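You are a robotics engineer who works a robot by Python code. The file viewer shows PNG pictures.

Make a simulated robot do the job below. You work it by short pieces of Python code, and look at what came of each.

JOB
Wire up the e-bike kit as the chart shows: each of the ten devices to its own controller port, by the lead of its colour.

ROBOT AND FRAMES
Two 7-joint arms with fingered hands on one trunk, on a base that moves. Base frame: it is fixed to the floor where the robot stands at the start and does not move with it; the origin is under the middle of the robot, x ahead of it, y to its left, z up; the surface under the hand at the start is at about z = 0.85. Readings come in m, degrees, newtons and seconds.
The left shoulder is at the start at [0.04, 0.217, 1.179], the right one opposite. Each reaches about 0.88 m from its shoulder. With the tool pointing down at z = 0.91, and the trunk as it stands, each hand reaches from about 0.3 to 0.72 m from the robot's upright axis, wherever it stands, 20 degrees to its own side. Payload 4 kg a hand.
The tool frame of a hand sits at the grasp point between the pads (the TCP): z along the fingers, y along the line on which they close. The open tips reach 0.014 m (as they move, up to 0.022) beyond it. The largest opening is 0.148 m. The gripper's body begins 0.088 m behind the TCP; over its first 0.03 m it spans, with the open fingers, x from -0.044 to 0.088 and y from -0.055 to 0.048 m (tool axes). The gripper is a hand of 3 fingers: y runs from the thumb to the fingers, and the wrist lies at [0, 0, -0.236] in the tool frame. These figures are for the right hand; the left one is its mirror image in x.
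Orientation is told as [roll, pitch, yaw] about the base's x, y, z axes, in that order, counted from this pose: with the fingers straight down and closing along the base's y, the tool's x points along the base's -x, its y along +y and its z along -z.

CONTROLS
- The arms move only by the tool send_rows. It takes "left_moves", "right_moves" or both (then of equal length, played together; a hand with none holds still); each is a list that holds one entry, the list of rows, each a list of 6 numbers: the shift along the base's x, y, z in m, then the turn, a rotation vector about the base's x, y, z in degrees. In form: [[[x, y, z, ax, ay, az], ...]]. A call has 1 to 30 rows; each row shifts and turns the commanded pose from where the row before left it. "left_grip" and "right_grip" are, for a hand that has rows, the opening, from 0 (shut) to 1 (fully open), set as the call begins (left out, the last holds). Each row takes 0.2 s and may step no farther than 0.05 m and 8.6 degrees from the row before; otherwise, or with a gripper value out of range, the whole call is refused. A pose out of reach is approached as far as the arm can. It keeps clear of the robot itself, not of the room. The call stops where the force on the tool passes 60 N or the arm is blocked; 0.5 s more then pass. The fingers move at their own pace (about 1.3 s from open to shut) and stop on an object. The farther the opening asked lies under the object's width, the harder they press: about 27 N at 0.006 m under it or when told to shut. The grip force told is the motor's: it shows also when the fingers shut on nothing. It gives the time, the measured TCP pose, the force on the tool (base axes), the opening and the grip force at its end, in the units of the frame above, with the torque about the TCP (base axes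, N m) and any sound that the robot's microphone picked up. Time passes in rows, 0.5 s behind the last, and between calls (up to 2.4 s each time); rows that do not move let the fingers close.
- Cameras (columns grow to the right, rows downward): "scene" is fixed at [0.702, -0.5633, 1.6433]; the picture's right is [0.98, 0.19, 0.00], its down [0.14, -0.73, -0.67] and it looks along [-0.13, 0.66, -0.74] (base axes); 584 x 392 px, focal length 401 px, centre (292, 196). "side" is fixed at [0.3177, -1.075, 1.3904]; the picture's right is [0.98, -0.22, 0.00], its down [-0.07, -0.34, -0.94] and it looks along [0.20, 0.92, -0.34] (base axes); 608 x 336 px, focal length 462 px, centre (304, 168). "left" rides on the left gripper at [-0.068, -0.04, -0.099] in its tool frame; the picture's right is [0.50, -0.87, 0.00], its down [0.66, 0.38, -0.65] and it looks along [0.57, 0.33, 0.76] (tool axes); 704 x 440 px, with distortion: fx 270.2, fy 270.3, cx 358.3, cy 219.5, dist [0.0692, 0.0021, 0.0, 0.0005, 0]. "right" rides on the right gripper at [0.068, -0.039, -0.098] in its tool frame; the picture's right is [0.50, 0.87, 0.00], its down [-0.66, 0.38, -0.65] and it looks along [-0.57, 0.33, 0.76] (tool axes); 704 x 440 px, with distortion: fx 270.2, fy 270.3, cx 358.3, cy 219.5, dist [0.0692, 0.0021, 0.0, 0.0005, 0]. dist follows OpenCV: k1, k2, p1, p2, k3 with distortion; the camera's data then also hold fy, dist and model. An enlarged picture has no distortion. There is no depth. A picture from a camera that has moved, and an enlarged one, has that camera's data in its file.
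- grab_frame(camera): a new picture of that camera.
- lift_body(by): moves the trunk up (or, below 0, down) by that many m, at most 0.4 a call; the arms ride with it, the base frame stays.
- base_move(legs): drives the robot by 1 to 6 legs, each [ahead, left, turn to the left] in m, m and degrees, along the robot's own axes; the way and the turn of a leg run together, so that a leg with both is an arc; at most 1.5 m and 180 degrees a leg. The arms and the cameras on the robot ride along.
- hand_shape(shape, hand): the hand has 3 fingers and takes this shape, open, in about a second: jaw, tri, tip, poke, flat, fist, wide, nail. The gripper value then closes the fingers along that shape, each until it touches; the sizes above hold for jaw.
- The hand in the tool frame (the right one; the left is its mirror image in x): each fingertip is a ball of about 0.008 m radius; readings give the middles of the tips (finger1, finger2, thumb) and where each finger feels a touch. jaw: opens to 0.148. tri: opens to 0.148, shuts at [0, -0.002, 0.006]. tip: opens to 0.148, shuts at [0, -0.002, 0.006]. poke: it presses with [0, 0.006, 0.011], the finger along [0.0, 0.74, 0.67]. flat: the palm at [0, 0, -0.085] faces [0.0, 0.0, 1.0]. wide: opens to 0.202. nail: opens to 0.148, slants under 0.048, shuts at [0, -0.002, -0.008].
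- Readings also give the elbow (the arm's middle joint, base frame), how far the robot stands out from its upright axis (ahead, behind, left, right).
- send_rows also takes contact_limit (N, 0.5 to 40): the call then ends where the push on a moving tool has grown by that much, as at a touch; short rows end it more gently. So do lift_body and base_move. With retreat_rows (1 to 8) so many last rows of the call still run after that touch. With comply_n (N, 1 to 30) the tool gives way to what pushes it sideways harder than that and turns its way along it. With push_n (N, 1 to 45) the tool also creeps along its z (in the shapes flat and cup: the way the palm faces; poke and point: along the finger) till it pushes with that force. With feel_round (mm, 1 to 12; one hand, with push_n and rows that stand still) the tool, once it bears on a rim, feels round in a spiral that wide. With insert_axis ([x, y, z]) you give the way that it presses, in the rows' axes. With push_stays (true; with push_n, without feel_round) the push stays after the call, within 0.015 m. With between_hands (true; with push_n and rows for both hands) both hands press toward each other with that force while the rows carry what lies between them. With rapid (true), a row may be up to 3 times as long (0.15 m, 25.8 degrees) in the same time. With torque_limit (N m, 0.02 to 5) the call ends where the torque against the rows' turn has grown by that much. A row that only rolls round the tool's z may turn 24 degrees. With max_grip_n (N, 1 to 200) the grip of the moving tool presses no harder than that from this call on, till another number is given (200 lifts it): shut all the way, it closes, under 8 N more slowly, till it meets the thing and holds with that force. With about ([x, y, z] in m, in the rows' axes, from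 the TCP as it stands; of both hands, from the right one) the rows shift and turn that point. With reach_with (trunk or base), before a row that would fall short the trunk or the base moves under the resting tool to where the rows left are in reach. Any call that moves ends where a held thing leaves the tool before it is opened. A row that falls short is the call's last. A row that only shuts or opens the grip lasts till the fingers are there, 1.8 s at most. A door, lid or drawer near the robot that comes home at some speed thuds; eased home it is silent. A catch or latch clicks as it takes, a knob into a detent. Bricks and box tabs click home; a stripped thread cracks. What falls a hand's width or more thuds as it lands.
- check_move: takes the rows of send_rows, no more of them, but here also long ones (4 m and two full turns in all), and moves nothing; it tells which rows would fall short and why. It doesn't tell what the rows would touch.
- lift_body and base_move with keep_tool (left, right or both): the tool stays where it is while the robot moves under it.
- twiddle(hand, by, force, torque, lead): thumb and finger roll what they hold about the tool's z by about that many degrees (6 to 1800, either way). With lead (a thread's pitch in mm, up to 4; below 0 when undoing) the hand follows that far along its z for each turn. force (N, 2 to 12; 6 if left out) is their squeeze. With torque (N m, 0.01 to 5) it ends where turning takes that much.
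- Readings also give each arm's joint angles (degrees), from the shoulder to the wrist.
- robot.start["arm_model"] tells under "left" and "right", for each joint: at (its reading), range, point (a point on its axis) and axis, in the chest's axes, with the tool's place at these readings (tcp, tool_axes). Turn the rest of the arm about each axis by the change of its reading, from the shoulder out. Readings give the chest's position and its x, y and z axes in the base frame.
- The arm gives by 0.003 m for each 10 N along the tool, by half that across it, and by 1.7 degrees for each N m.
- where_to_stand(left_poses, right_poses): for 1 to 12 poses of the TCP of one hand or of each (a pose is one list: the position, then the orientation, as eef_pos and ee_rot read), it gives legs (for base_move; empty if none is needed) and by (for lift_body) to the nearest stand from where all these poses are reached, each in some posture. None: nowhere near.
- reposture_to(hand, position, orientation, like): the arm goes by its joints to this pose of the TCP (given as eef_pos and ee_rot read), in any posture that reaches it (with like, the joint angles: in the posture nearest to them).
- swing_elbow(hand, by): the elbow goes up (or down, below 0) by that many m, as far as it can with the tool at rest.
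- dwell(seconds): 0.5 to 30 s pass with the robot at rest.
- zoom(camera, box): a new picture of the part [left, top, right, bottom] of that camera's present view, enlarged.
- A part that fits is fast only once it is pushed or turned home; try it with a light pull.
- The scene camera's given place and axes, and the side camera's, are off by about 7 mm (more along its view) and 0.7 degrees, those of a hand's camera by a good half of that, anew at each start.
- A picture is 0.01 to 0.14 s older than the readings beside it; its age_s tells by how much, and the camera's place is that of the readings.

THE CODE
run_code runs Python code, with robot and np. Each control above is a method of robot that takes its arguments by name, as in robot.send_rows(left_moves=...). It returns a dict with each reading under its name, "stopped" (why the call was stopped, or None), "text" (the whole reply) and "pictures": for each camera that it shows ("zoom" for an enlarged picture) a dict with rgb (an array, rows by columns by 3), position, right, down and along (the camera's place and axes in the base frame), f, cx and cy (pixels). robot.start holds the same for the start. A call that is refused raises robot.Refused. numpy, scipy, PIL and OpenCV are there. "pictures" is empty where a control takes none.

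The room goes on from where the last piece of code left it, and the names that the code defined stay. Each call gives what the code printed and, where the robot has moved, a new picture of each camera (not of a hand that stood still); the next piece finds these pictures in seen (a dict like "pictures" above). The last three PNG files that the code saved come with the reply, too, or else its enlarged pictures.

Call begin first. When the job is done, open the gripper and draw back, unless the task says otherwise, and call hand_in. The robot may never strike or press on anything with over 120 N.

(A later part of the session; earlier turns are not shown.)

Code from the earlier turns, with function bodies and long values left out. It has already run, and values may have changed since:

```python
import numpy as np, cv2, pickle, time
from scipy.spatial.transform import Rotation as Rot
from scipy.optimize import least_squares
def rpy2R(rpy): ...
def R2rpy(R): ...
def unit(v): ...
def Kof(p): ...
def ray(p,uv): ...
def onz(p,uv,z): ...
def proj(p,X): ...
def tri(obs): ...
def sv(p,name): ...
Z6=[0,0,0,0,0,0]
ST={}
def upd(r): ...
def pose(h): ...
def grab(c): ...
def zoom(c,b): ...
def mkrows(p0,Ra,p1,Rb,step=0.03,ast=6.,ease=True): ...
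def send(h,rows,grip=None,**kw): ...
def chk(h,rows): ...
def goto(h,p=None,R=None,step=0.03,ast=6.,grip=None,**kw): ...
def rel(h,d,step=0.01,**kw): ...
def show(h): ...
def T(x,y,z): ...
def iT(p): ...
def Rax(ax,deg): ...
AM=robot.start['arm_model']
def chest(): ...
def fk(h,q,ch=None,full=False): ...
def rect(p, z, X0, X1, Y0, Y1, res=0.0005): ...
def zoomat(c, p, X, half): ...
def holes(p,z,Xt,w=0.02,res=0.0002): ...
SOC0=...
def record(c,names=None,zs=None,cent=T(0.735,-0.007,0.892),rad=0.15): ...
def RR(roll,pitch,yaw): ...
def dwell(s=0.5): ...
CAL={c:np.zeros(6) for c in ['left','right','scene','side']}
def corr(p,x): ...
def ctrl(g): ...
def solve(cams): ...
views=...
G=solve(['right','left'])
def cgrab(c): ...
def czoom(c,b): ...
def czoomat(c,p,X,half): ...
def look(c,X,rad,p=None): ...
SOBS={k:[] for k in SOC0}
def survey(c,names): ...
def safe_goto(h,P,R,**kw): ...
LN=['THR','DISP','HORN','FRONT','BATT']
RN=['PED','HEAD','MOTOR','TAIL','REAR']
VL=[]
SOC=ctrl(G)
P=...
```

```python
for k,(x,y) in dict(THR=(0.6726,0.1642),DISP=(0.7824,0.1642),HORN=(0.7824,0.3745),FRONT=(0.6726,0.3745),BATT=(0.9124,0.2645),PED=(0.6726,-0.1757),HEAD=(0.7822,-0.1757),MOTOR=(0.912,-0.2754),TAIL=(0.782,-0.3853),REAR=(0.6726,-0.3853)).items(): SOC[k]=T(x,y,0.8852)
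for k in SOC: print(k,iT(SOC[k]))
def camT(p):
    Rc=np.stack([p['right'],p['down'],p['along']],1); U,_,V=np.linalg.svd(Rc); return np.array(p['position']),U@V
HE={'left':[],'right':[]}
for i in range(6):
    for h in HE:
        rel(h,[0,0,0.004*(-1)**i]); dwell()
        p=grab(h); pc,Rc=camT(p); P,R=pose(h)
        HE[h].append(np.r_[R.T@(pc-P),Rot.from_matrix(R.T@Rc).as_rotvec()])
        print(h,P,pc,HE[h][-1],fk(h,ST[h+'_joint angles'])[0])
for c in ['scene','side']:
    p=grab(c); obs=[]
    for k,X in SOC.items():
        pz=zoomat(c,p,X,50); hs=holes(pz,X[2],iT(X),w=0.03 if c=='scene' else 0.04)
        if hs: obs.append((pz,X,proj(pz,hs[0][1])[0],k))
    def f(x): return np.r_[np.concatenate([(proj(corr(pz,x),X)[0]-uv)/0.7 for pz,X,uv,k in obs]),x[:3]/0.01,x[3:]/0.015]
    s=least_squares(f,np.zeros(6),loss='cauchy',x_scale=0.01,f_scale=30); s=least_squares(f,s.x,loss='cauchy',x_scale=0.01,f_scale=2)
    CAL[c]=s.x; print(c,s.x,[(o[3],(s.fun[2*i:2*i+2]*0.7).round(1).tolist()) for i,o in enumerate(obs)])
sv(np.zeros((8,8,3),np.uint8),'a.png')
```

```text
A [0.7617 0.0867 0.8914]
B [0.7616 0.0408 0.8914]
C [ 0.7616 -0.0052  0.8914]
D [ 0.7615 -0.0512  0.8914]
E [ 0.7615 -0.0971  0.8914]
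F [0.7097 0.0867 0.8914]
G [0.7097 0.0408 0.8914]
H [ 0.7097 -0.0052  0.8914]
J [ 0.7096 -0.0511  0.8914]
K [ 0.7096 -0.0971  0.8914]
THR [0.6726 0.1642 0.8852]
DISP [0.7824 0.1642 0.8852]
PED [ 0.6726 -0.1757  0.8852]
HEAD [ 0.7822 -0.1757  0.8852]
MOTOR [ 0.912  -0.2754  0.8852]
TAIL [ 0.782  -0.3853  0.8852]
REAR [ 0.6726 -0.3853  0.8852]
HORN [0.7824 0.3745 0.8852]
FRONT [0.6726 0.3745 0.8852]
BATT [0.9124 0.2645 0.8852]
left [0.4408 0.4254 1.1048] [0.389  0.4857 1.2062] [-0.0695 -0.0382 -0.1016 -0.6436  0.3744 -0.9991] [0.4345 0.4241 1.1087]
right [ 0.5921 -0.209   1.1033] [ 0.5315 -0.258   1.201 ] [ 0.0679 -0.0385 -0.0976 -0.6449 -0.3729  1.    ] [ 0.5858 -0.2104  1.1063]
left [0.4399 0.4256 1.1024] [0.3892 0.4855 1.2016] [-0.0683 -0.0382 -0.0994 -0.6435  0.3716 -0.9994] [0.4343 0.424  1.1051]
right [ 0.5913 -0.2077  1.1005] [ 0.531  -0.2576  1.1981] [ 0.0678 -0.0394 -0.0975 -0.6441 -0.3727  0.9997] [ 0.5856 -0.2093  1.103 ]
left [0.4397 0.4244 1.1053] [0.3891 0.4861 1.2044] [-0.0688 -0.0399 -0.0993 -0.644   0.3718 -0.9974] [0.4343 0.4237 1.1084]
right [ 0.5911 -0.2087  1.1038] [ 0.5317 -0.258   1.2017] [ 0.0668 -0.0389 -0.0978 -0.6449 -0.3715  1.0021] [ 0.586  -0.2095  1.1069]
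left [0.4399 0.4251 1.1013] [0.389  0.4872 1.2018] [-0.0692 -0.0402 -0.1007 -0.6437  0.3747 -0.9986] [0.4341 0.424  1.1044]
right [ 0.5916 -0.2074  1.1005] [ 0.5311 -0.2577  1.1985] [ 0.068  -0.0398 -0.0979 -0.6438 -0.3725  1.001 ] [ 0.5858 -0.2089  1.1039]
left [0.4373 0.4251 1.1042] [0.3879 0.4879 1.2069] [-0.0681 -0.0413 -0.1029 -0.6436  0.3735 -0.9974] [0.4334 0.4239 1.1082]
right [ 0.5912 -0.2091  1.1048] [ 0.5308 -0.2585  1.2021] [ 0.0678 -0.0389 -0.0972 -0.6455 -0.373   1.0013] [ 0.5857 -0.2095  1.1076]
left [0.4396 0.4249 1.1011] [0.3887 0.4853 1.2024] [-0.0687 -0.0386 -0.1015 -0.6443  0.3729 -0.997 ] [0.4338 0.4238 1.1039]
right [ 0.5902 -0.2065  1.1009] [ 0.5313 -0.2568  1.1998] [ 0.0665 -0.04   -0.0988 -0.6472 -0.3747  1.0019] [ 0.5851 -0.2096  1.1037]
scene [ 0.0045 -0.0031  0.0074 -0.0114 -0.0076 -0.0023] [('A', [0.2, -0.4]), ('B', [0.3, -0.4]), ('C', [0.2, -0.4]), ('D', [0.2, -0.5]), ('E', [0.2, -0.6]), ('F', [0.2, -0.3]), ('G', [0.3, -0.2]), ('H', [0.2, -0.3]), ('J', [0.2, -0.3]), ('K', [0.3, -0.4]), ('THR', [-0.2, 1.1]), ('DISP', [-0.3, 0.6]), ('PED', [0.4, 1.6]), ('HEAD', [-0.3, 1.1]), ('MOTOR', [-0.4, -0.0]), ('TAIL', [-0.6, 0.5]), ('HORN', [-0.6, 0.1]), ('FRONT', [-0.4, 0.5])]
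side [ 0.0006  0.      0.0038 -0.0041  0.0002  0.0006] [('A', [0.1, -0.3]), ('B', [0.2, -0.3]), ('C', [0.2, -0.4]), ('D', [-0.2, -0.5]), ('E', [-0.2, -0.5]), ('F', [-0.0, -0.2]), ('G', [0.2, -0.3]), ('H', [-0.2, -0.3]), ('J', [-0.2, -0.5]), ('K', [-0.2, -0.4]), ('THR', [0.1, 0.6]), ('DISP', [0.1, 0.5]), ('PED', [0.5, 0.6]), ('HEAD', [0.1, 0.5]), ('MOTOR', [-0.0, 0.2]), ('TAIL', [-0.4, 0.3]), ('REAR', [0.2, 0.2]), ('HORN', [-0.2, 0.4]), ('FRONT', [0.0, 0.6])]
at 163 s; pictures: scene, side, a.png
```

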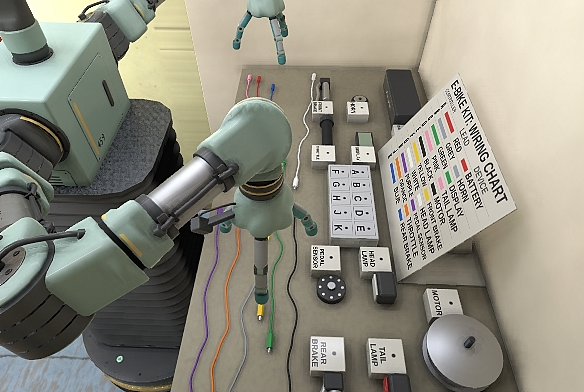

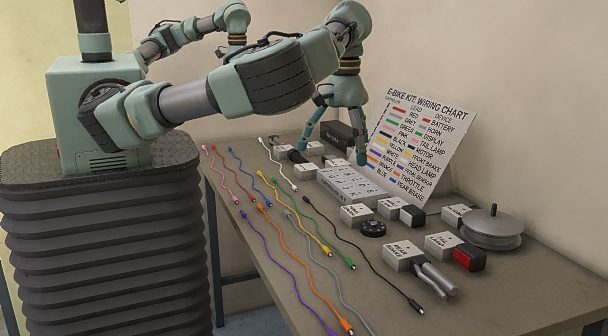

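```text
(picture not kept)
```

```python
safe_goto('right',T(0.55,-0.33,0.96),RR(0,0,-30)); dwell()
X=T(0.54,-0.31,0.857)
pa=look('right',X,0.09); ps=look('side',X,0.08)
safe_goto('right',T(0.55,-0.31,0.96),RR(0,0,60)); dwell()
pb=look('right',X,0.09)
sv(np.hstack([rect(q,0.857,0.49,0.59,-0.39,-0.23,0.0002) for q in (pa,pb)]),'a.png'); sv(pa,'b.png'); sv(ps,'c.png')
```

```text
at 170 s; pictures: scene, right, side, a.png, b.png, c.png
```

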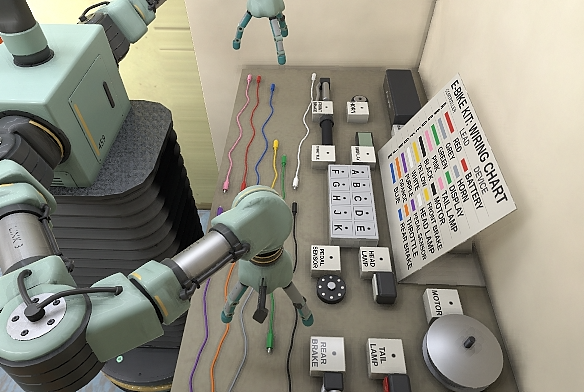

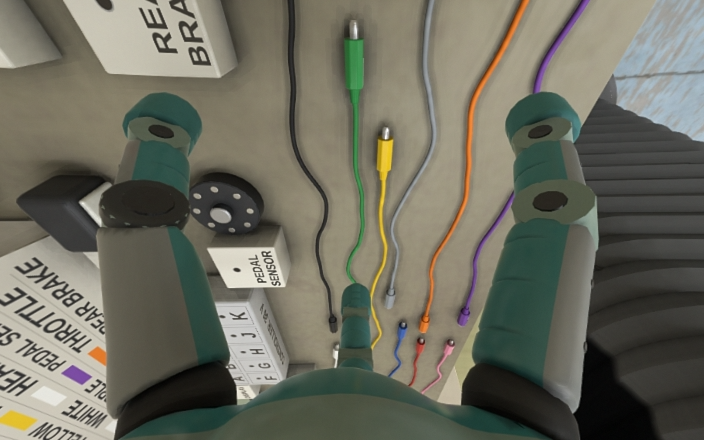

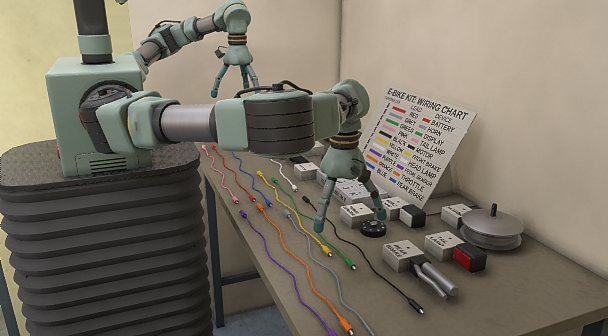

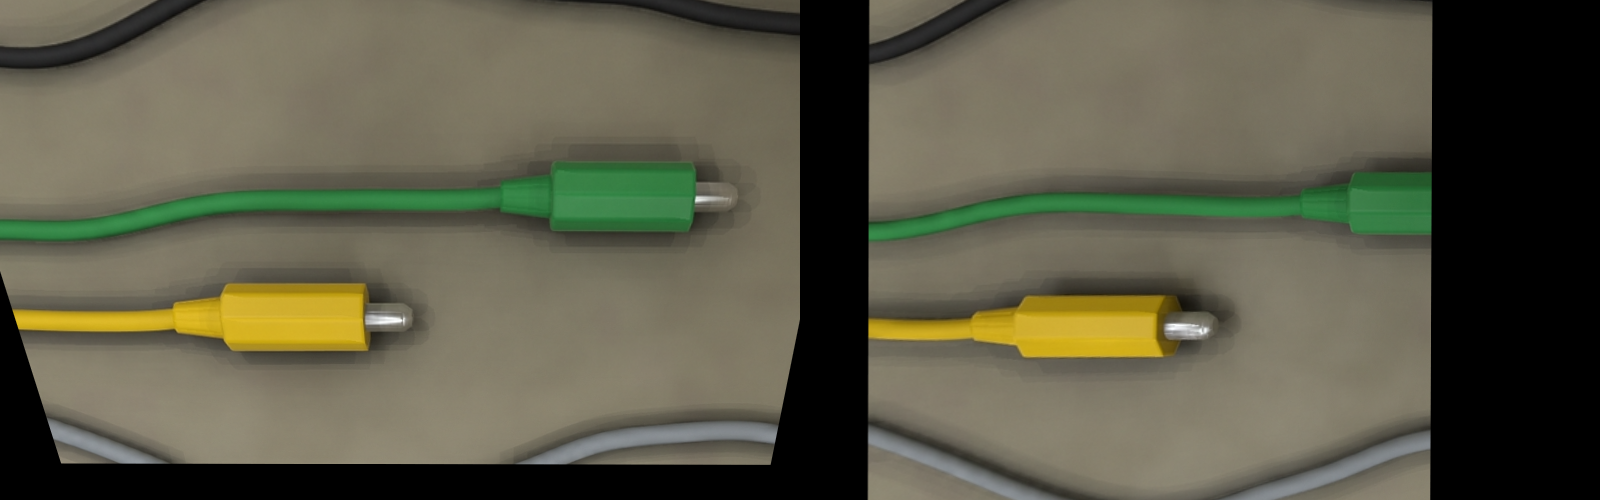

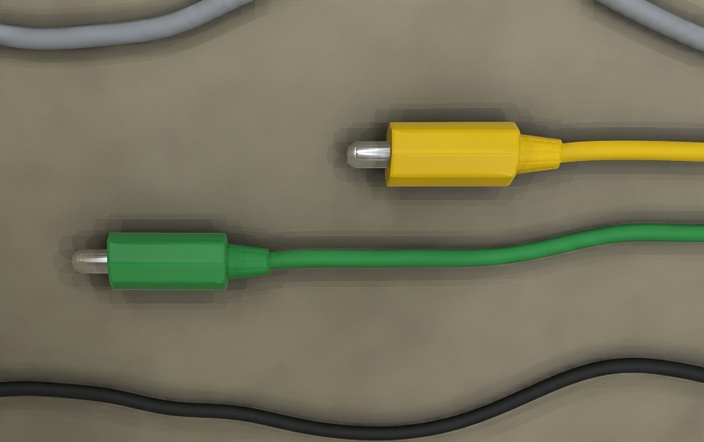

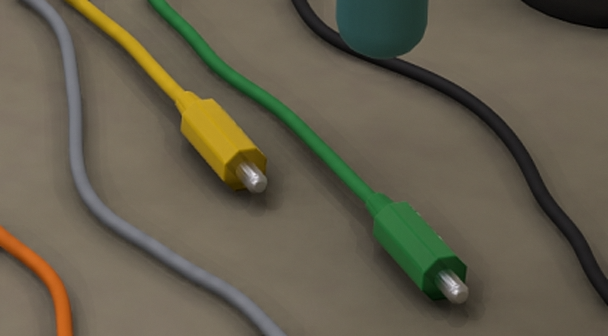

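```python
src='''
UP=np.array([0,0,1.])
ALPHA={('right','T'):-90,('right','F'):30,('left','T'):-90,('left','F'):150}
def gframe(h,top,th):
    # columns: plug dir d, lateral l, plug-up w, in the tool frame
    a=np.radians(ALPHA[h,top]); u=np.array([np.cos(a),np.sin(a),0]); z=np.array([0,0,1.]); t=np.radians(th)
    d=np.sin(t)*z+np.cos(t)*u; w=-np.cos(t)*z+np.sin(t)*u
    return np.stack([d,np.cross(w,d),w],1),u
def frame(d,w):
    d=unit(d); w=unit(w-d*(w@d)); return np.stack([d,np.cross(w,d),w],1)
def azv(az): return T(np.cos(np.radians(az)),np.sin(np.radians(az)),0)
def Rpick(h,top,th,d): return frame(d,UP)@gframe(h,top,th)[0].T
def Rins(h,top,th,psi): return frame(-UP,azv(psi))@gframe(h,top,th)[0].T
def chest_at(bx,by,hd=0,dz=0):
    return T(bx,by,1.178+dz),Rax(UP,9.2+hd)
def ikstep(h,q,P,R,ch,it=30,qn=None):
    rg=np.array(AM[h]['range']); q=np.array(q,float)
    for i in range(it):
        p,Rt,pts,ax=fk(h,q,ch,True)
        e=np.r_[P-p,0.3*Rot.from_matrix(R@Rt.T).as_rotvec()]
        J=np.vstack([np.cross(ax,p-pts).T,0.3*ax.T])
        n=np.linalg.norm(e)
        if n<2e-4 and (qn is None or i>8): break
        if n>0.1: e=e*0.1/n
        Ji=J.T@np.linalg.inv(J@J.T+1e-4*np.eye(6)); dq=Ji@e
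        mid=rg.mean(1); hw=(rg[:,1]-rg[:,0])/2; s=(q-mid)/hw
        g=-0.1*s**7
        if qn is not None and i<it-5:
            out=np.sign(AM[h]['point'][1][1])*ch[1][:,1]
            v=qn[0]*UP+qn[1]*out
            g=g+np.r_[np.cross(ax[:3],pts[3]-pts[:3])@v,0,0,0,0]
        dq=dq+(np.eye(7)-Ji@J)@g
        q=np.clip(q+np.degrees(dq),rg[:,0]+1,rg[:,1]-1)
    p,Rt=fk(h,q,ch)
    return q,np.linalg.norm(np.r_[P-p,0.3*Rot.from_matrix(R@Rt.T).as_rotvec()])
def margin(h,q):
    rg=np.array(AM[h]['range']); return np.minimum(q-rg[:,0],rg[:,1]-q).min()
def iks(h,P,R,ch,ez=None):
    sols=[]
    for q5,q6 in [(-110,110),(-150,60),(-30,-110),(30,-100),(100,100),(-60,60),(120,-110),(0,100)]:
        for q7 in (-100,100):
            q,e=ikstep(h,[95,35,-85,90,q5,q6,q7],P,R,ch,50)
            if e<1e-3 and not any(np.abs(q[4:]-s[4:]).max()<45 for s in sols): sols.append(q)
    return sols
def simpath(h,q,wps,ch):
    out=[]; worst=0; mm=999; ez=9
    for P,R in wps:
        p0,Ra=fk(h,q,ch); rv=Rot.from_matrix(R@Ra.T).as_rotvec(); n=int(max(2,np.linalg.norm(P-p0)/0.04,np.linalg.norm(rv)/0.15))
        for k in range(1,n+1):
            q,e=ikstep(h,q,p0+(P-p0)*k/n,Rot.from_rotvec(rv*k/n).as_matrix()@Ra,ch,8); worst=max(worst,e); mm=min(mm,margin(h,q)); ez=min(ez,fk(h,q,ch,True)[2][3][2])
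        out.append(q.round(0))
    return out,round(worst,4),round(mm),round(ez,3)
'''
open('/workdir/lib/h4.py','w').write(src); exec(src)
ch=chest()
for top in 'TF':
    Rp=Rpick('right',top,52,azv(90)); Pp=T(0.588,-0.01,0.87); Ri=Rins('right',top,52,180)
    for q in iks('right',Pp,Rp,ch):
        print(top,q.round(0),iT(fk('right',q,ch,True)[2][3]),simpath('right',q,[(Pp+0.1*UP,Rp),(T(0.7,-0.097,0.98),Ri),(T(0.755,-0.097,0.91),Ri)],ch))
safe_goto('right',T(0.56,-0.06,0.96),RR(0,0,0)); dwell()
pa=look('right',T(0.588,-0.005,0.859),0.07)
sv(rect(pa,0.859,0.54,0.64,-0.08,0.05,0.0002),'a.png')
```

```text
T [  54.   33.  -62.   92. -102.   68.  -67.] [ 0.3897 -0.3918  0.9969] ([array([  63.,   34.,  -60.,   98., -101.,   75.,  -59.]), array([ 102.,   25., -109.,  103., -145.,   81., -115.]), array([  93.,   21., -111.,   87., -145.,   70., -117.])], np.float64(0.0), 18, np.float64(1.021))
T [ 102.   22. -144.   92. -145.  -30.   61.] [ 0.4636 -0.339   1.2203] ([array([ 116.,   23., -146.,   98., -145.,  -33.,   72.]), array([ 139.,   -9., -146.,  112., -139.,   16.,  -38.]), array([ 110.,    9., -143.,   87., -127.,   43.,  -91.])], np.float64(0.2904), 1, np.float64(1.264))
T [ 102.   21. -146.   92.   24.   30. -137.] [ 0.4647 -0.3343  1.2242] ([array([ 115.,   23., -145.,   98.,   16.,   33., -123.]), array([ 124.,   10., -145.,  103., -126.,   45.,  -84.]), array([ 110.,   10., -141.,   87., -128.,   44.,  -92.])], np.float64(0.0002), 1, np.float64(1.264))
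T [  39.   19.  -31.   92.  109. -100.  161.] [ 0.3592 -0.3234  0.9178] ([array([ 54.,  28., -43.,  98., 118., -91., 171.]), array([  74.,   25.,  -69.,  103.,   80., -115.,  106.]), array([ 68.,  21., -68.,  87.,  65., -98.,  89.])], np.float64(0.0001), 1, np.float64(0.945))
T [  88.   33. -118.   92.  -39.   30.  -86.] [ 0.442  -0.3925  1.1495] ([array([ 101.,   35., -118.,   98.,  -40.,   34.,  -77.]), array([ 120.,   14., -138.,  103., -129.,   52.,  -90.]), array([ 107.,   13., -136.,   87., -131.,   49.,  -97.])], np.float64(0.0001), 9, np.float64(1.186))
T [ 65.  36. -81.  92. 123. -53. 142.] [ 0.4081 -0.4069  1.0483] ([array([ 77.,  38., -81.,  98., 128., -57., 153.]), array([ 93.,  27., -96., 103.,  81., -92., 110.]), array([ 84.,  23., -95.,  87.,  71., -81.,  98.])], np.float64(0.0), 19, np.float64(1.079))
F [  50.   30.  -55.   92. -108.   75.  171.] [ 0.3827 -0.3816  0.9779] ([array([  52.,   25.,  -39.,   98., -121.,   96.,  171.]), array([  93.,   27.,  -96.,  103., -153.,   92.,  115.]), array([  86.,   23.,  -99.,   87., -153.,   79.,  114.])], np.float64(0.0173), 1, np.float64(0.984))
F [ 102.   21. -146.   92. -141.  -30.  -61.] [ 0.4648 -0.3339  1.2244] ([array([ 116.,   23., -146.,   98., -145.,  -33.,  -48.]), array([ 140.,  -10., -146.,  112., -145.,   14., -150.]), array([ 124.,   -7., -146.,   95., -129.,   17., -171.])], np.float64(0.2897), 1, np.float64(1.265))
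F [ 49.  30. -53.  92. 113. -76.  33.] [ 0.3813 -0.3791  0.974 ] ([array([ 60.,  32., -54.,  98., 119., -80.,  46.]), array([  75.,   25.,  -71.,  103.,   81., -113.,  -14.]), array([ 69.,  21., -70.,  87.,  66., -97., -30.])], np.float64(0.0), 41, np.float64(1.0))
F [  96.   27. -133.   92.   -5.   27.  128.] [ 0.4553 -0.3665  1.1922] ([array([ 111.,   28., -136.,   98.,   -5.,   30.,  136.]), array([ 121.,   14., -139.,  103., -129.,   52.,  150.]), array([ 106.,   14., -133.,   87., -132.,   52.,  141.])], np.float64(0.0002), 1, np.float64(1.233))
F [  83.   35. -109.   92.  -54.   35.  163.] [ 0.4339 -0.4017  1.1244] ([array([  97.,   36., -112.,   98.,  -50.,   38.,  169.]), array([ 119.,   15., -136.,  103., -130.,   54.,  148.]), array([ 105.,   14., -133.,   87., -133.,   52.,  140.])], np.float64(0.0002), 3, np.float64(1.163))
at 174 s; pictures: scene, right, side, a.png
```

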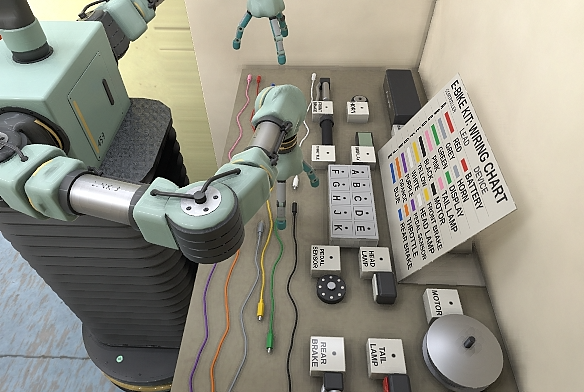

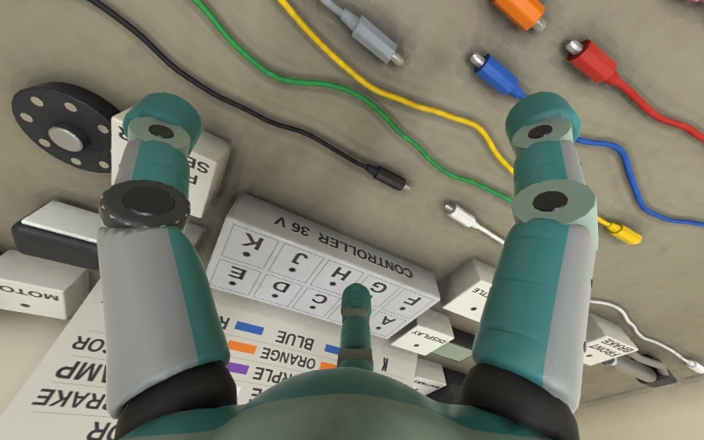

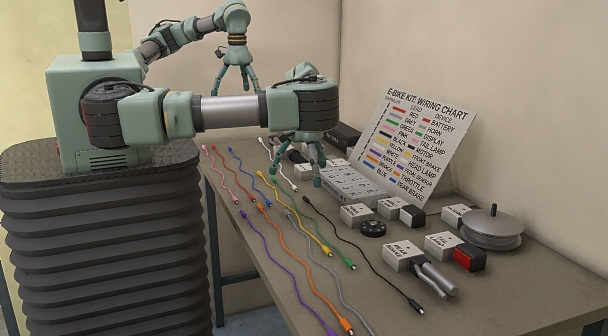

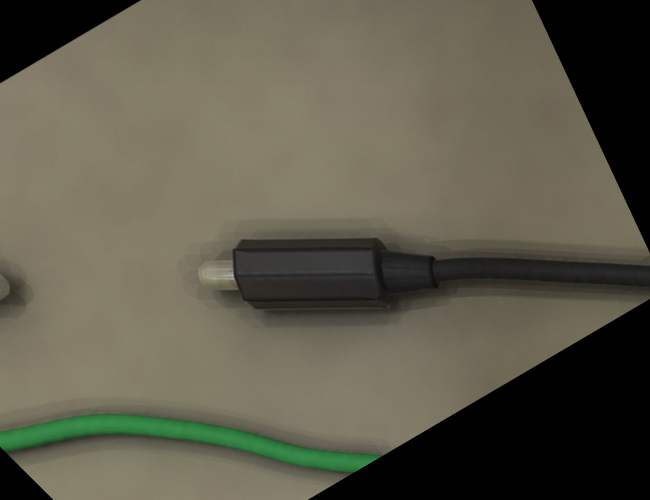

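```python
src='''
from scipy.optimize import minimize
BL=0.028; PL=0.009; RC=0.0065
def ring(F,Rm,s,r,n=8):
    a=(np.arange(n)+0.5)*2*np.pi/n
    return F+s*Rm[:,0]+r*(np.cos(a)[:,None]*Rm[:,1]+np.sin(a)[:,None]*Rm[:,2])
def parts(F,Rm):
    return dict(body=np.vstack([ring(F,Rm,0,RC),ring(F,Rm,-BL,RC)]),rel=np.vstack([ring(F,Rm,-BL,0.004,12),ring(F,Rm,-BL-0.01,0.003,12)]),
      pin=np.vstack([ring(F,Rm,0,0.0028,12),ring(F,Rm,PL-0.0027,0.0028,12),ring(F,Rm,PL-0.001,0.002,12),ring(F,Rm,PL,0.0006,12)]),
      cab=np.vstack([ring(F,Rm,-BL-0.01,0.004,8),ring(F,Rm,-BL-0.02,0.007,8)]))
def hull(p,X): return cv2.convexHull(proj(p,X).astype(np.float32))[:,0]
def fill(shape,polys,off):
    m=np.zeros(shape,np.uint8)
    for h in polys: cv2.fillConvexPoly(m,np.round((h-off)*16).astype(np.int32),255,cv2.LINE_8,4)
    return m
def sdf(h,xy):
    e=np.roll(h,-1,0)-h; L=np.linalg.norm(e,axis=1); k=L>1e-3; n=np.stack([e[k,1],-e[k,0]],1)/L[k,None]; h=h[k]
    if ((h.mean(0)-h)*n).sum()>0: n=-n
    return (xy@n.T-(h*n).sum(1)).max(1)
def tealmask(rgb):
    hsv=cv2.cvtColor(rgb,cv2.COLOR_RGB2HSV); return (hsv[...,0]>=78)&(hsv[...,0]<=98)&(hsv[...,1]>60)&(hsv[...,2]>25)
def fitplug(pics,F0,R0_,sig=(0.004,0.004,0.004,0.2,0.2,0.5),iters=4,wide=0.004,shift=None):
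    # params: shift along d,l,w of the body middle; turn about l,w,d
    sig=np.array(sig); C0=F0-0.014*R0_[:,0]
    def ps(x):
        Rm=R0_@Rot.from_rotvec([0,x[3],x[4]]).as_matrix()@Rot.from_rotvec([x[5],0,0]).as_matrix(); return C0+R0_@x[:3]+0.014*Rm[:,0],Rm
    x=np.zeros(6); rng=np.random.default_rng(0)
    for it in range(iters):
        F,Rm=ps(x); pa=parts(F,Rm); data=[]
        for p in pics:
            s=p['f']/((F-p['position'])@p['along'])*0.001 # px per mm
            H,W=p['rgb'].shape[:2]; hs={k:hull(p,v) for k,v in pa.items()}
            m=fill((H,W),[hs['body'],hs['rel']],0)
            if (m>0).sum()<50: continue
            din=cv2.distanceTransform(m,cv2.DIST_L2,3)/s; dout=cv2.distanceTransform(255-m,cv2.DIST_L2,3)/s
            b=wide*1000*(0.6**it)+0.6
            unk=cv2.dilate(tealmask(p['rgb']).astype(np.uint8),np.ones((3,3)))>0
            unk|=(fill((H,W),[hs['cab']],0)>0)&(m==0)
            pm=cv2.dilate(fill((H,W),[hs['pin']],0),np.ones((3,3)))>0
            if (F-p['position'])@Rm[:,0]>0: pm&=(m==0)
            if it>0: unk|=pm
            if 'occ' in p: unk|=p['occ']
            lab=cv2.cvtColor(cv2.GaussianBlur(p['rgb'],(0,0),0.7),cv2.COLOR_RGB2LAB).astype(int)
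            idx=(lab[...,0]//6,lab[...,1]//4,lab[...,2]//4)
            from scipy.ndimage import gaussian_filter as gf
            def hist(mm):
                hh=np.zeros((43,64,64)); np.add.at(hh,tuple(i[mm] for i in idx),1); return gf(hh,0.8)/max(1,mm.sum())
            fg=(din>min(2.5,b*0.6))&~unk&~pm; bg=(dout>b*0.6)&(dout<b+5)&~unk&~pm
            if fg.sum()<30: continue
            llr=np.clip(np.log((hist(fg)[idx]+2e-4)/(hist(bg)[idx]+2e-4)),-2,2)/2
            band=(din<b+1)&(dout<b+1)&~unk
            yy,xx=np.nonzero(band); n=len(yy); k=rng.permutation(n)[:2500]
            if n<20: continue
            data.append((p,np.stack([xx[k],yy[k]],1).astype(float),llr[yy[k],xx[k]],s,n/len(k)/s/s))
        soft=max(0.15,0.6*0.55**it)
        def res(x):
            F,Rm=ps(x); pa=parts(F,Rm); out=[x/sig*1.0]
            for p,xy,l,s,a in data:
                dd=np.minimum(sdf(hull(p,pa['body']).astype(float),xy),sdf(hull(p,pa['rel']).astype(float),xy))/s
                out.append((np.tanh(-dd/soft/2)-l)*np.abs(l)*np.sqrt(a)*0.8)
            return np.concatenate(out)
        def jac(x):
            r0=res(x); hh=[5e-5]*3+[3e-3,3e-3,2e-2]
            return np.stack([(res(x+np.eye(6)[i]*hh[i])-r0)/hh[i] for i in range(6)],1)
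        x=least_squares(res,x,jac,x_scale=[1e-3]*3+[0.05,0.05,0.3],max_nfev=12).x
    return ps(x)+(x,)
def overlay(p,F,Rm,size=400,extra=[],rad=0.032):
    c=proj(p,F-0.012*Rm[:,0])[0]; r=rad*p['f']/((F-p['position'])@p['along']); k=size/(2*r)
    M=np.array([[k,0,size/2-k*c[0]],[0,k,size/2-k*c[1]]]); im=cv2.warpAffine(p['rgb'],M,(size,size),flags=cv2.INTER_CUBIC)
    for n,v in parts(F,Rm).items():
        if n!='cab': cv2.polylines(im,[np.round((hull(p,v)@M[:,:2].T+M[:,2])*16).astype(np.int32)],True,(255,0,255),1,cv2.LINE_AA,4)
    for X in extra:
        uv=proj(p,X)[0]@M[:,:2].T+M[:,2]; cv2.drawMarker(im,(int(round(uv[0])),int(round(uv[1]))),(0,255,255),cv2.MARKER_CROSS,9,1)
    return im
def azof(d):
    d=iT(d); return np.degrees(np.arctan2(d[1],d[0]))
'''
open('/workdir/lib/h5.py','w').write(src); exec(src)
F0=T(0.585,0.002,0.859); Rm0=frame(azv(90),UP)
pics=[pa,look('scene',F0,0.05),look('side',F0,0.05)]
t=time.time(); F,Rm,x=fitplug(pics,F0,Rm0); print(time.time()-t,iT(F),iT(Rm[:,0]),x)
sv(np.hstack([overlay(p,F,Rm) for p in pics]),'a.png')
```

```text
1.6045916080474854 [0.586  0.001  0.8569] [-0.0567  0.9895  0.133 ] [-0.0008 -0.0018 -0.0039 -0.1335  0.0569 -0.1784]
at 174 s; pictures: a.png
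```

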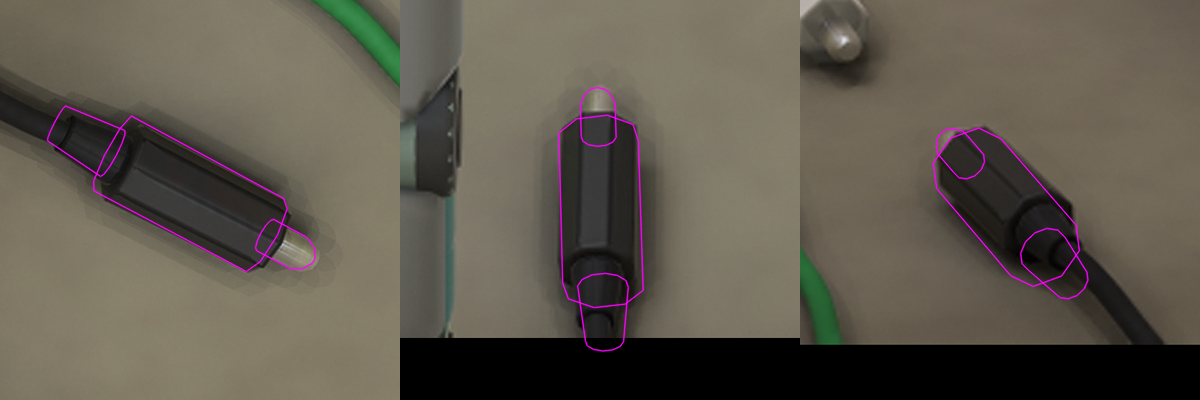

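```python
src='''
from scipy.ndimage import map_coordinates
def edgefit(pics,F0,R0_,sig=(0.004,0.004,0.004,0.2,0.2,0.5),x=None,ranges=(1.5,1.0,0.7,0.5),usepin=True):
    sig=np.array(sig); C0=F0-0.014*R0_[:,0]
    def ps(x):
        Rm=R0_@Rot.from_rotvec([0,x[3],x[4]]).as_matrix()@Rot.from_rotvec([x[5],0,0]).as_matrix(); return C0+R0_@x[:3]+0.014*Rm[:,0],Rm
    x=np.zeros(6) if x is None else x.copy()
    loc=parts(np.zeros(3),np.eye(3)); pre=[]
    for p in pics:
        lab=cv2.GaussianBlur(cv2.cvtColor(p['rgb'],cv2.COLOR_RGB2LAB).astype(np.float32),(0,0),0.8); lab[...,0]=np.log(lab[...,0]+30)*70
        unk=cv2.dilate(tealmask(p['rgb']).astype(np.uint8),np.ones((5,5)))>0
        if 'occ' in p: unk|=p['occ']
        pre.append((lab,unk))
    for rg in ranges:
        F,Rm=ps(x); data=[]
        for p,(lab,unk) in zip(pics,pre):
            s=p['f']/((F-p['position'])@p['along'])*0.001; H,W=unk.shape
            uvs={k:proj(p,F+v@Rm.T) for k,v in loc.items()}
            hi={k:cv2.convexHull(v.astype(np.float32),returnPoints=False)[:,0] for k,v in uvs.items()}
            L=[];N=[];Q=[];Wt=[]
            for k in ['body','rel']+(['pin'] if usepin else []):
                ii=hi[k]; cen=uvs[k][ii].mean(0)
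                for a,b in zip(ii,np.roll(ii,-1)):
                    e=uvs[k][b]-uvs[k][a]; ln=np.linalg.norm(e)/s; n=int(round(ln/0.7))
                    if n<1: continue
                    nn=unit([e[1],-e[0]]); t=(np.arange(n)+0.5)/n
                    for tt in t: L.append(loc[k][a]*(1-tt)+loc[k][b]*tt); N.append(nn); Wt.append(k)
            L=np.array(L);N=np.array(N);Wt=np.array(Wt); uv=proj(p,F+L@Rm.T); ok=np.ones(len(L),bool)
            for k in loc:
                ok&=(Wt==k)|(sdf(uvs[k][hi[k]],uv)>(0.4 if k!='cab' else 0.0)*s)
            ts=np.arange(-rg-0.3,rg+0.31,0.1); pts=uv[:,None]+N[:,None]*ts[None,:,None]*s
            ok&=(pts[...,0].min(1)>1)&(pts[...,0].max(1)<W-2)&(pts[...,1].min(1)>1)&(pts[...,1].max(1)<H-2)
            co=[pts[...,1],pts[...,0]]
            ok&=map_coordinates(unk.astype(np.float32),co,order=0).max(1)<0.5
            pr=np.stack([map_coordinates(lab[...,c],co,order=1) for c in range(3)],-1)
            g=np.linalg.norm(pr[:,6:]-pr[:,:-6],axis=-1); tg=ts[3:-3]
            j=(g*np.exp(-(tg/rg)**2*0.3)).argmax(1); gm=g[np.arange(len(j)),j]
            ok&=(gm>4)&(j>0)&(j<len(tg)-1)
            if ok.sum()>3: data.append((p,L[ok],N[ok],(uv+N*tg[j][:,None]*s)[ok],np.sqrt(np.clip(gm[ok]/20,0,1)),s))
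        def res(x):
            F,Rm=ps(x); out=[]
            for p,L,N,Q,w,s in data:
                r=((proj(p,F+L@Rm.T)-Q)*N).sum(1)/s; c=0.35*rg+0.1
                out.append(w*np.sign(r)*c*np.sqrt(np.log1p((r/c)**2))/0.6)
            return np.concatenate(out+[x/sig])
        so=least_squares(res,x,x_scale=[1e-3]*3+[0.05,0.05,0.3],diff_step=None,max_nfev=15); x=so.x
    global FITINFO
    FITINFO=([len(d[1]) for d in data],np.sqrt(np.diag(np.linalg.inv(so.jac.T@so.jac))),np.sqrt(np.mean(so.fun**2))*0.6)
    return ps(x)+(x,)
'''
open('/workdir/lib/h6.py','w').write(src); exec(src)
F,Rm,x=edgefit(pics,F0,Rm0); print(iT(F),iT(Rm[:,0]),x,FITINFO)
ims=[np.hstack([overlay(p,F,Rm,300) for p in pics])]
for F1,az in [(T(0.485,0.0,0.859),-90),(T(0.449,0.05,0.859),-90),(T(0.505,-0.056,0.859),90)]:
    pp=[look(c,F1,0.07) for c in ['right','scene','side']]; R1=frame(azv(az),UP)
    F,Rm,x=fitplug(pp,F1,R1,sig=(0.01,0.01,0.002,0.01,0.2,0.01),wide=0.008,iters=5); F,Rm,x=edgefit(pp,F,Rm); print(iT(F),iT(Rm[:,0]),x,FITINFO)
    ims.append(np.hstack([overlay(p,F,Rm,300) for p in pp]))
sv(np.vstack([np.hstack(ims[:2]),np.hstack(ims[2:])]),'a.png')
```

```text
[0.5861 0.001  0.857 ] [-0.0075  0.9998 -0.0192] [-0.001  -0.0012 -0.0018  0.0192  0.0075  0.0247] ([131, 98, 72], array([0.0002, 0.0001, 0.0001, 0.0113, 0.0058, 0.0258]), np.float64(0.13901275564370702))
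[ 0.4822 -0.0112  0.8575] [-0.0247 -0.9997  0.0051] [ 0.0003 -0.     -0.0001 -0.0065 -0.0002 -0.0174] ([128, 67], array([0.0002, 0.0001, 0.0002, 0.0137, 0.004 , 0.0387]), np.float64(0.09173453492883164))
[0.449  0.0364 0.8576] [ 0.0131 -0.9999  0.0034] [ 0.0026 -0.     -0.0002  0.0059  0.0017 -0.093 ] ([123, 71], array([0.0002, 0.    , 0.0001, 0.0103, 0.0041, 0.0242]), np.float64(0.12117768497818539))
[ 0.5074 -0.0655  0.8577] [ 0.0472  0.9989 -0.0072] [-0.0002 -0.0002  0.001   0.0158  0.0013 -0.079 ] ([158, 109, 56], array([0.0002, 0.0001, 0.0002, 0.0159, 0.0035, 0.0326]), np.float64(0.09796011912374408))
at 174 s; pictures: a.png
```

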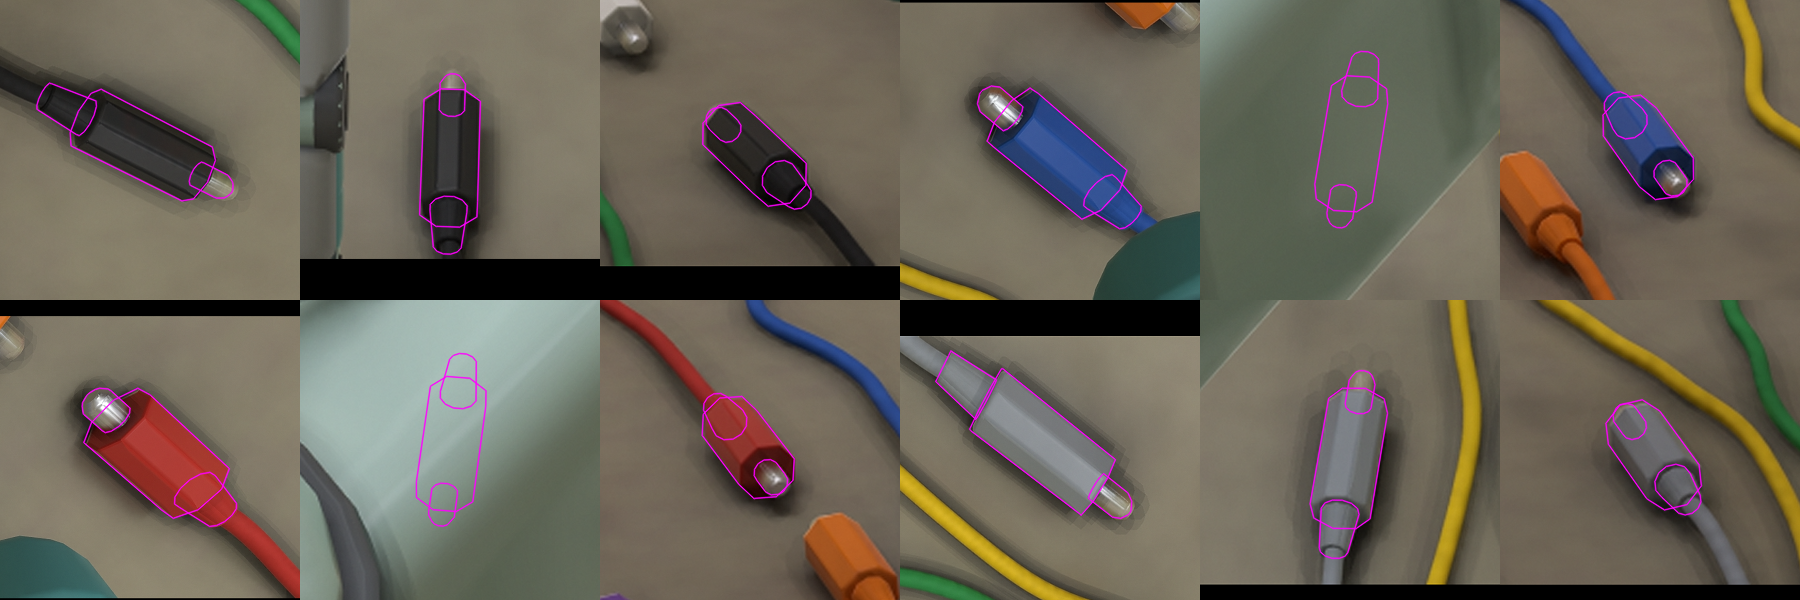

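```python
src='''
ZT=0.8515; ZA=0.8575
def pinch_tool(h,top,th,r=0.0162):
    G_,u=gframe(h,top,th); return np.array([0,0,0.006])-u*r/2
def pickpose(h,top,th,F,d,s=0.021,zc=ZT+0.0085,r=0.0162):
    d=unit([d[0],d[1],0]); R=Rpick(h,top,th,d); M=F-s*d; M=np.array([M[0],M[1],zc])
    return M-R@pinch_tool(h,top,th,r),R
def gopen(r): return (2*r-0.016)/0.148
def repo(h,P,R,like=None):
    a=dict(hand=h,position=[float(v) for v in P],orientation=[float(v) for v in R2rpy(R)])
    if like is not None: a['like']=[float(v) for v in like]
    return upd(robot.reposture_to(**a))
def tips(h):
    P,R=pose(h); return P+np.array(ST[h+'_fingertips'])@R.T
'''
open('/workdir/lib/h7.py','w').write(src); exec(src)
h='right'; top='T'; th=52
Fp=T(0.5861,0.001,ZA); dp=azv(90.4)
Pp,Rp=pickpose(h,top,th,Fp,dp)
goto(h,T(0.56,-0.08,1.05),grip=gopen(0.022))
q,e=ikstep(h,[70,35,-70,98,-95,65,-62],Pp+0.15*UP,Rp,chest(),40); print(q,e)
r=repo(h,Pp+0.15*UP,Rp,q); show(h)
safe_goto(h,Pp+0.03*UP,Rp,step=0.02); dwell(); show(h); print(iT(tips(h)))
pics=[look(c,Fp,0.07) for c in [h,'scene','side']]
sv(np.hstack([overlay(p,Fp,frame(dp,UP),500,extra=tips(h),rad=0.06) for p in pics]),'a.png')
```

```text
[ 73.4839  38.2742 -67.9586  99.4363 -90.9171  70.3186 -57.0291] 1.651404116300753e-05
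right p [0.5818, 0.0741, 1.0198] rpy [-52.0, -0.1, -170.4] F [0.2, -0.2, -0.3] gap 0.0275 gf 0.0 q [74.6, 38.8, -68.1, 100.7, -90.6, 70.1, -55.6] elb [0.4765, -0.3499, 1.1026]
right p [0.5814, 0.0729, 0.9] rpy [-52.0, -0.1, -170.6] F [0.7, 0.6, 0.4] gap 0.0275 gf 0.1 q [62.4, 37.8, -71.0, 96.2, -92.6, 62.0, -63.9] elb [0.46, -0.346, 1.0416]
[[ 0.6045 -0.0231  0.8867]
 [ 0.5665 -0.0228  0.8878]
 [ 0.586  -0.002   0.9138]]
at 182 s; pictures: scene, right, side, a.png
```

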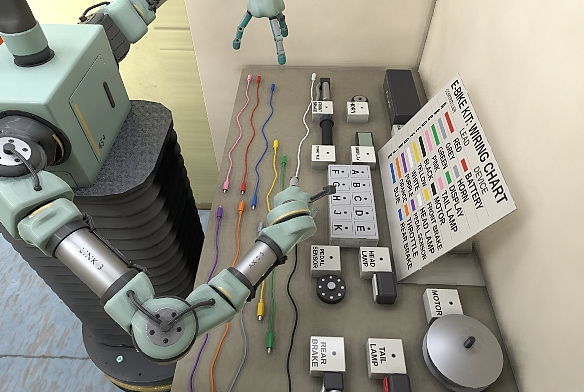

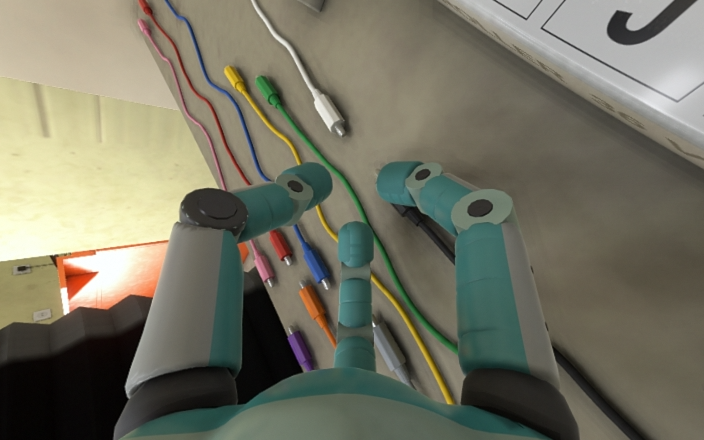

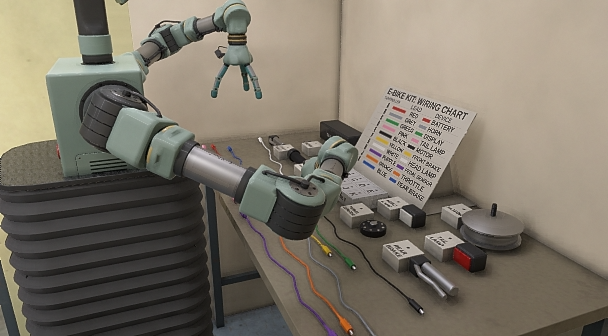

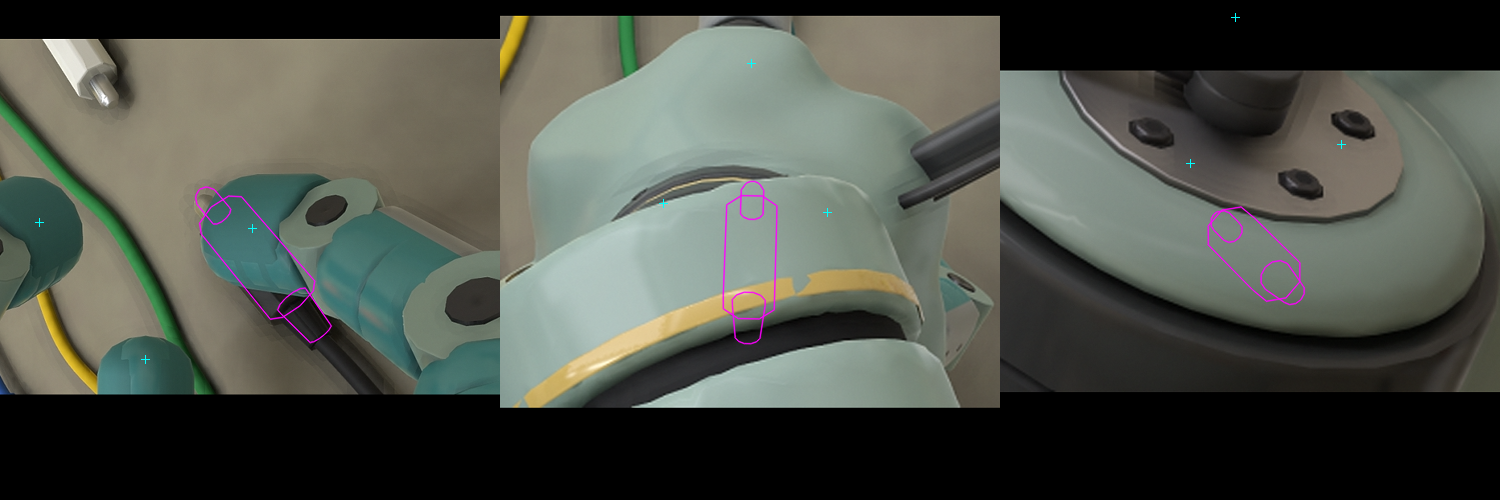

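```python
safe_goto('left',T(0.586,0.13,0.95),RR(10,0,120)); dwell(); show('left')
goto(h,Pp+0.010*UP,Rp,step=0.01); dwell()
p0=look('left',Fp-0.015*dp,0.06)
r=rel(h,[0,0,-0.012],step=0.001,contact_limit=3); print(r['text'][:1500]); dwell(); show(h); print(iT(tips(h)))
pics=[p0,look('left',Fp-0.015*dp,0.06),look(h,Fp-0.015*dp,0.06)]
sv(np.hstack([overlay(p,Fp,frame(dp,UP),500,extra=tips(h),rad=0.045) for p in pics]),'a.png')
```

```text
left p [0.5581, 0.2237, 0.95] rpy [10.0, 0.2, 129.0] F [-0.6, -0.6, 0.0] gap 0.1478 gf 0.0 q [90.1, 30.4, -87.9, 90.1, -116.8, 112.1, 53.1] elb [0.3827, 0.4419, 1.1801]
STOPPED: stopped in row 12 (right hand): the force on the tool changed by as much as was asked; the commanded pose now lies on the row's line, as far along as the tool got
time_s: 191.7
left_eef_pos: [0.5581, 0.2238, 0.95]
left_ee_rot: [10.0, 0.2, 129.0]
left_force: [0.2, 1.2, -0.1]
left_torque: [0.01, 0.02, 0.0]
left_finger_gap: 0.1478
left_gripper_force: 0.1
left_shape: jaw
left_fingertips: [[-0.0717, 0.0404, 0.0055], [0.0715, 0.0411, 0.0054], [-0.0001, -0.082, 0.0054]]
left_joint angles: [90.1, 30.3, -88.0, 90.1, -116.8, 112.1, 53.1]
left_elbow: [0.3827, 0.4419, 1.1801]
right_eef_pos: [0.5845, 0.075, 0.8699]
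right_ee_rot: [-52.2, 0.3, -170.1]
right_force: [0.5, 0.9, 1.8]
right_torque: [-0.01, 0.0, -0.03]
right_finger_gap: 0.0275
right_gripper_force: 0.0
right_shape: jaw
right_fingertips: [[0.0195, 0.0109, 0.0049], [-0.0189, 0.0096, 0.0063], [0.0005, -0.0226, 0.0065]]
right_touch: [[0.0218, 0.0174, 0.0114], [-0.0218, 0.0161, 0.0111], -]
right_joint angles: [59.8, 36.5, -71.6, 93.3, -92.4, 60.5, -67.7]
right_elbow: [0.453, -0.3412, 1.0257]
right joints allow a turn about the tool's z of: [240.0, -100.0]
trunk travel left (down, up): [-0.346, 0.16]
robot x, y, heading: [0.0813, 0.0128, 9.6]
stands out: [0.602, 0.276, 0.442, 0.487]
chest position: [0.0844, 0.0136, 1.1745]
chest axes: [[0.9865, 0.1635, -0.0049], [-0.1635, 0.9865, 0.0], [0.0048, 0.0007, 1.0]]
stopped in row 12 (right hand): the force on the tool changed by as much as was asked; the commanded pose now lies on the row's line, as far along as the tool got
right p [0.5845, 0.0752, 0.8703] rpy [-52.1, 0.4, -170.1] F [-0.1, -0.7, 2.9] gap 0.0272 gf 0.1 q [59.9, 36.5, -71.6, 93.2, -92.4, 60.5, -67.7] elb [0.453, -0.3412, 1.0257]
[[ 0.6083 -0.021   0.8583]
 [ 0.5702 -0.0211  0.8585]
 [ 0.5892 -0.0002  0.8841]]
at 192 s; pictures: scene, right, left, side, a.png
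```

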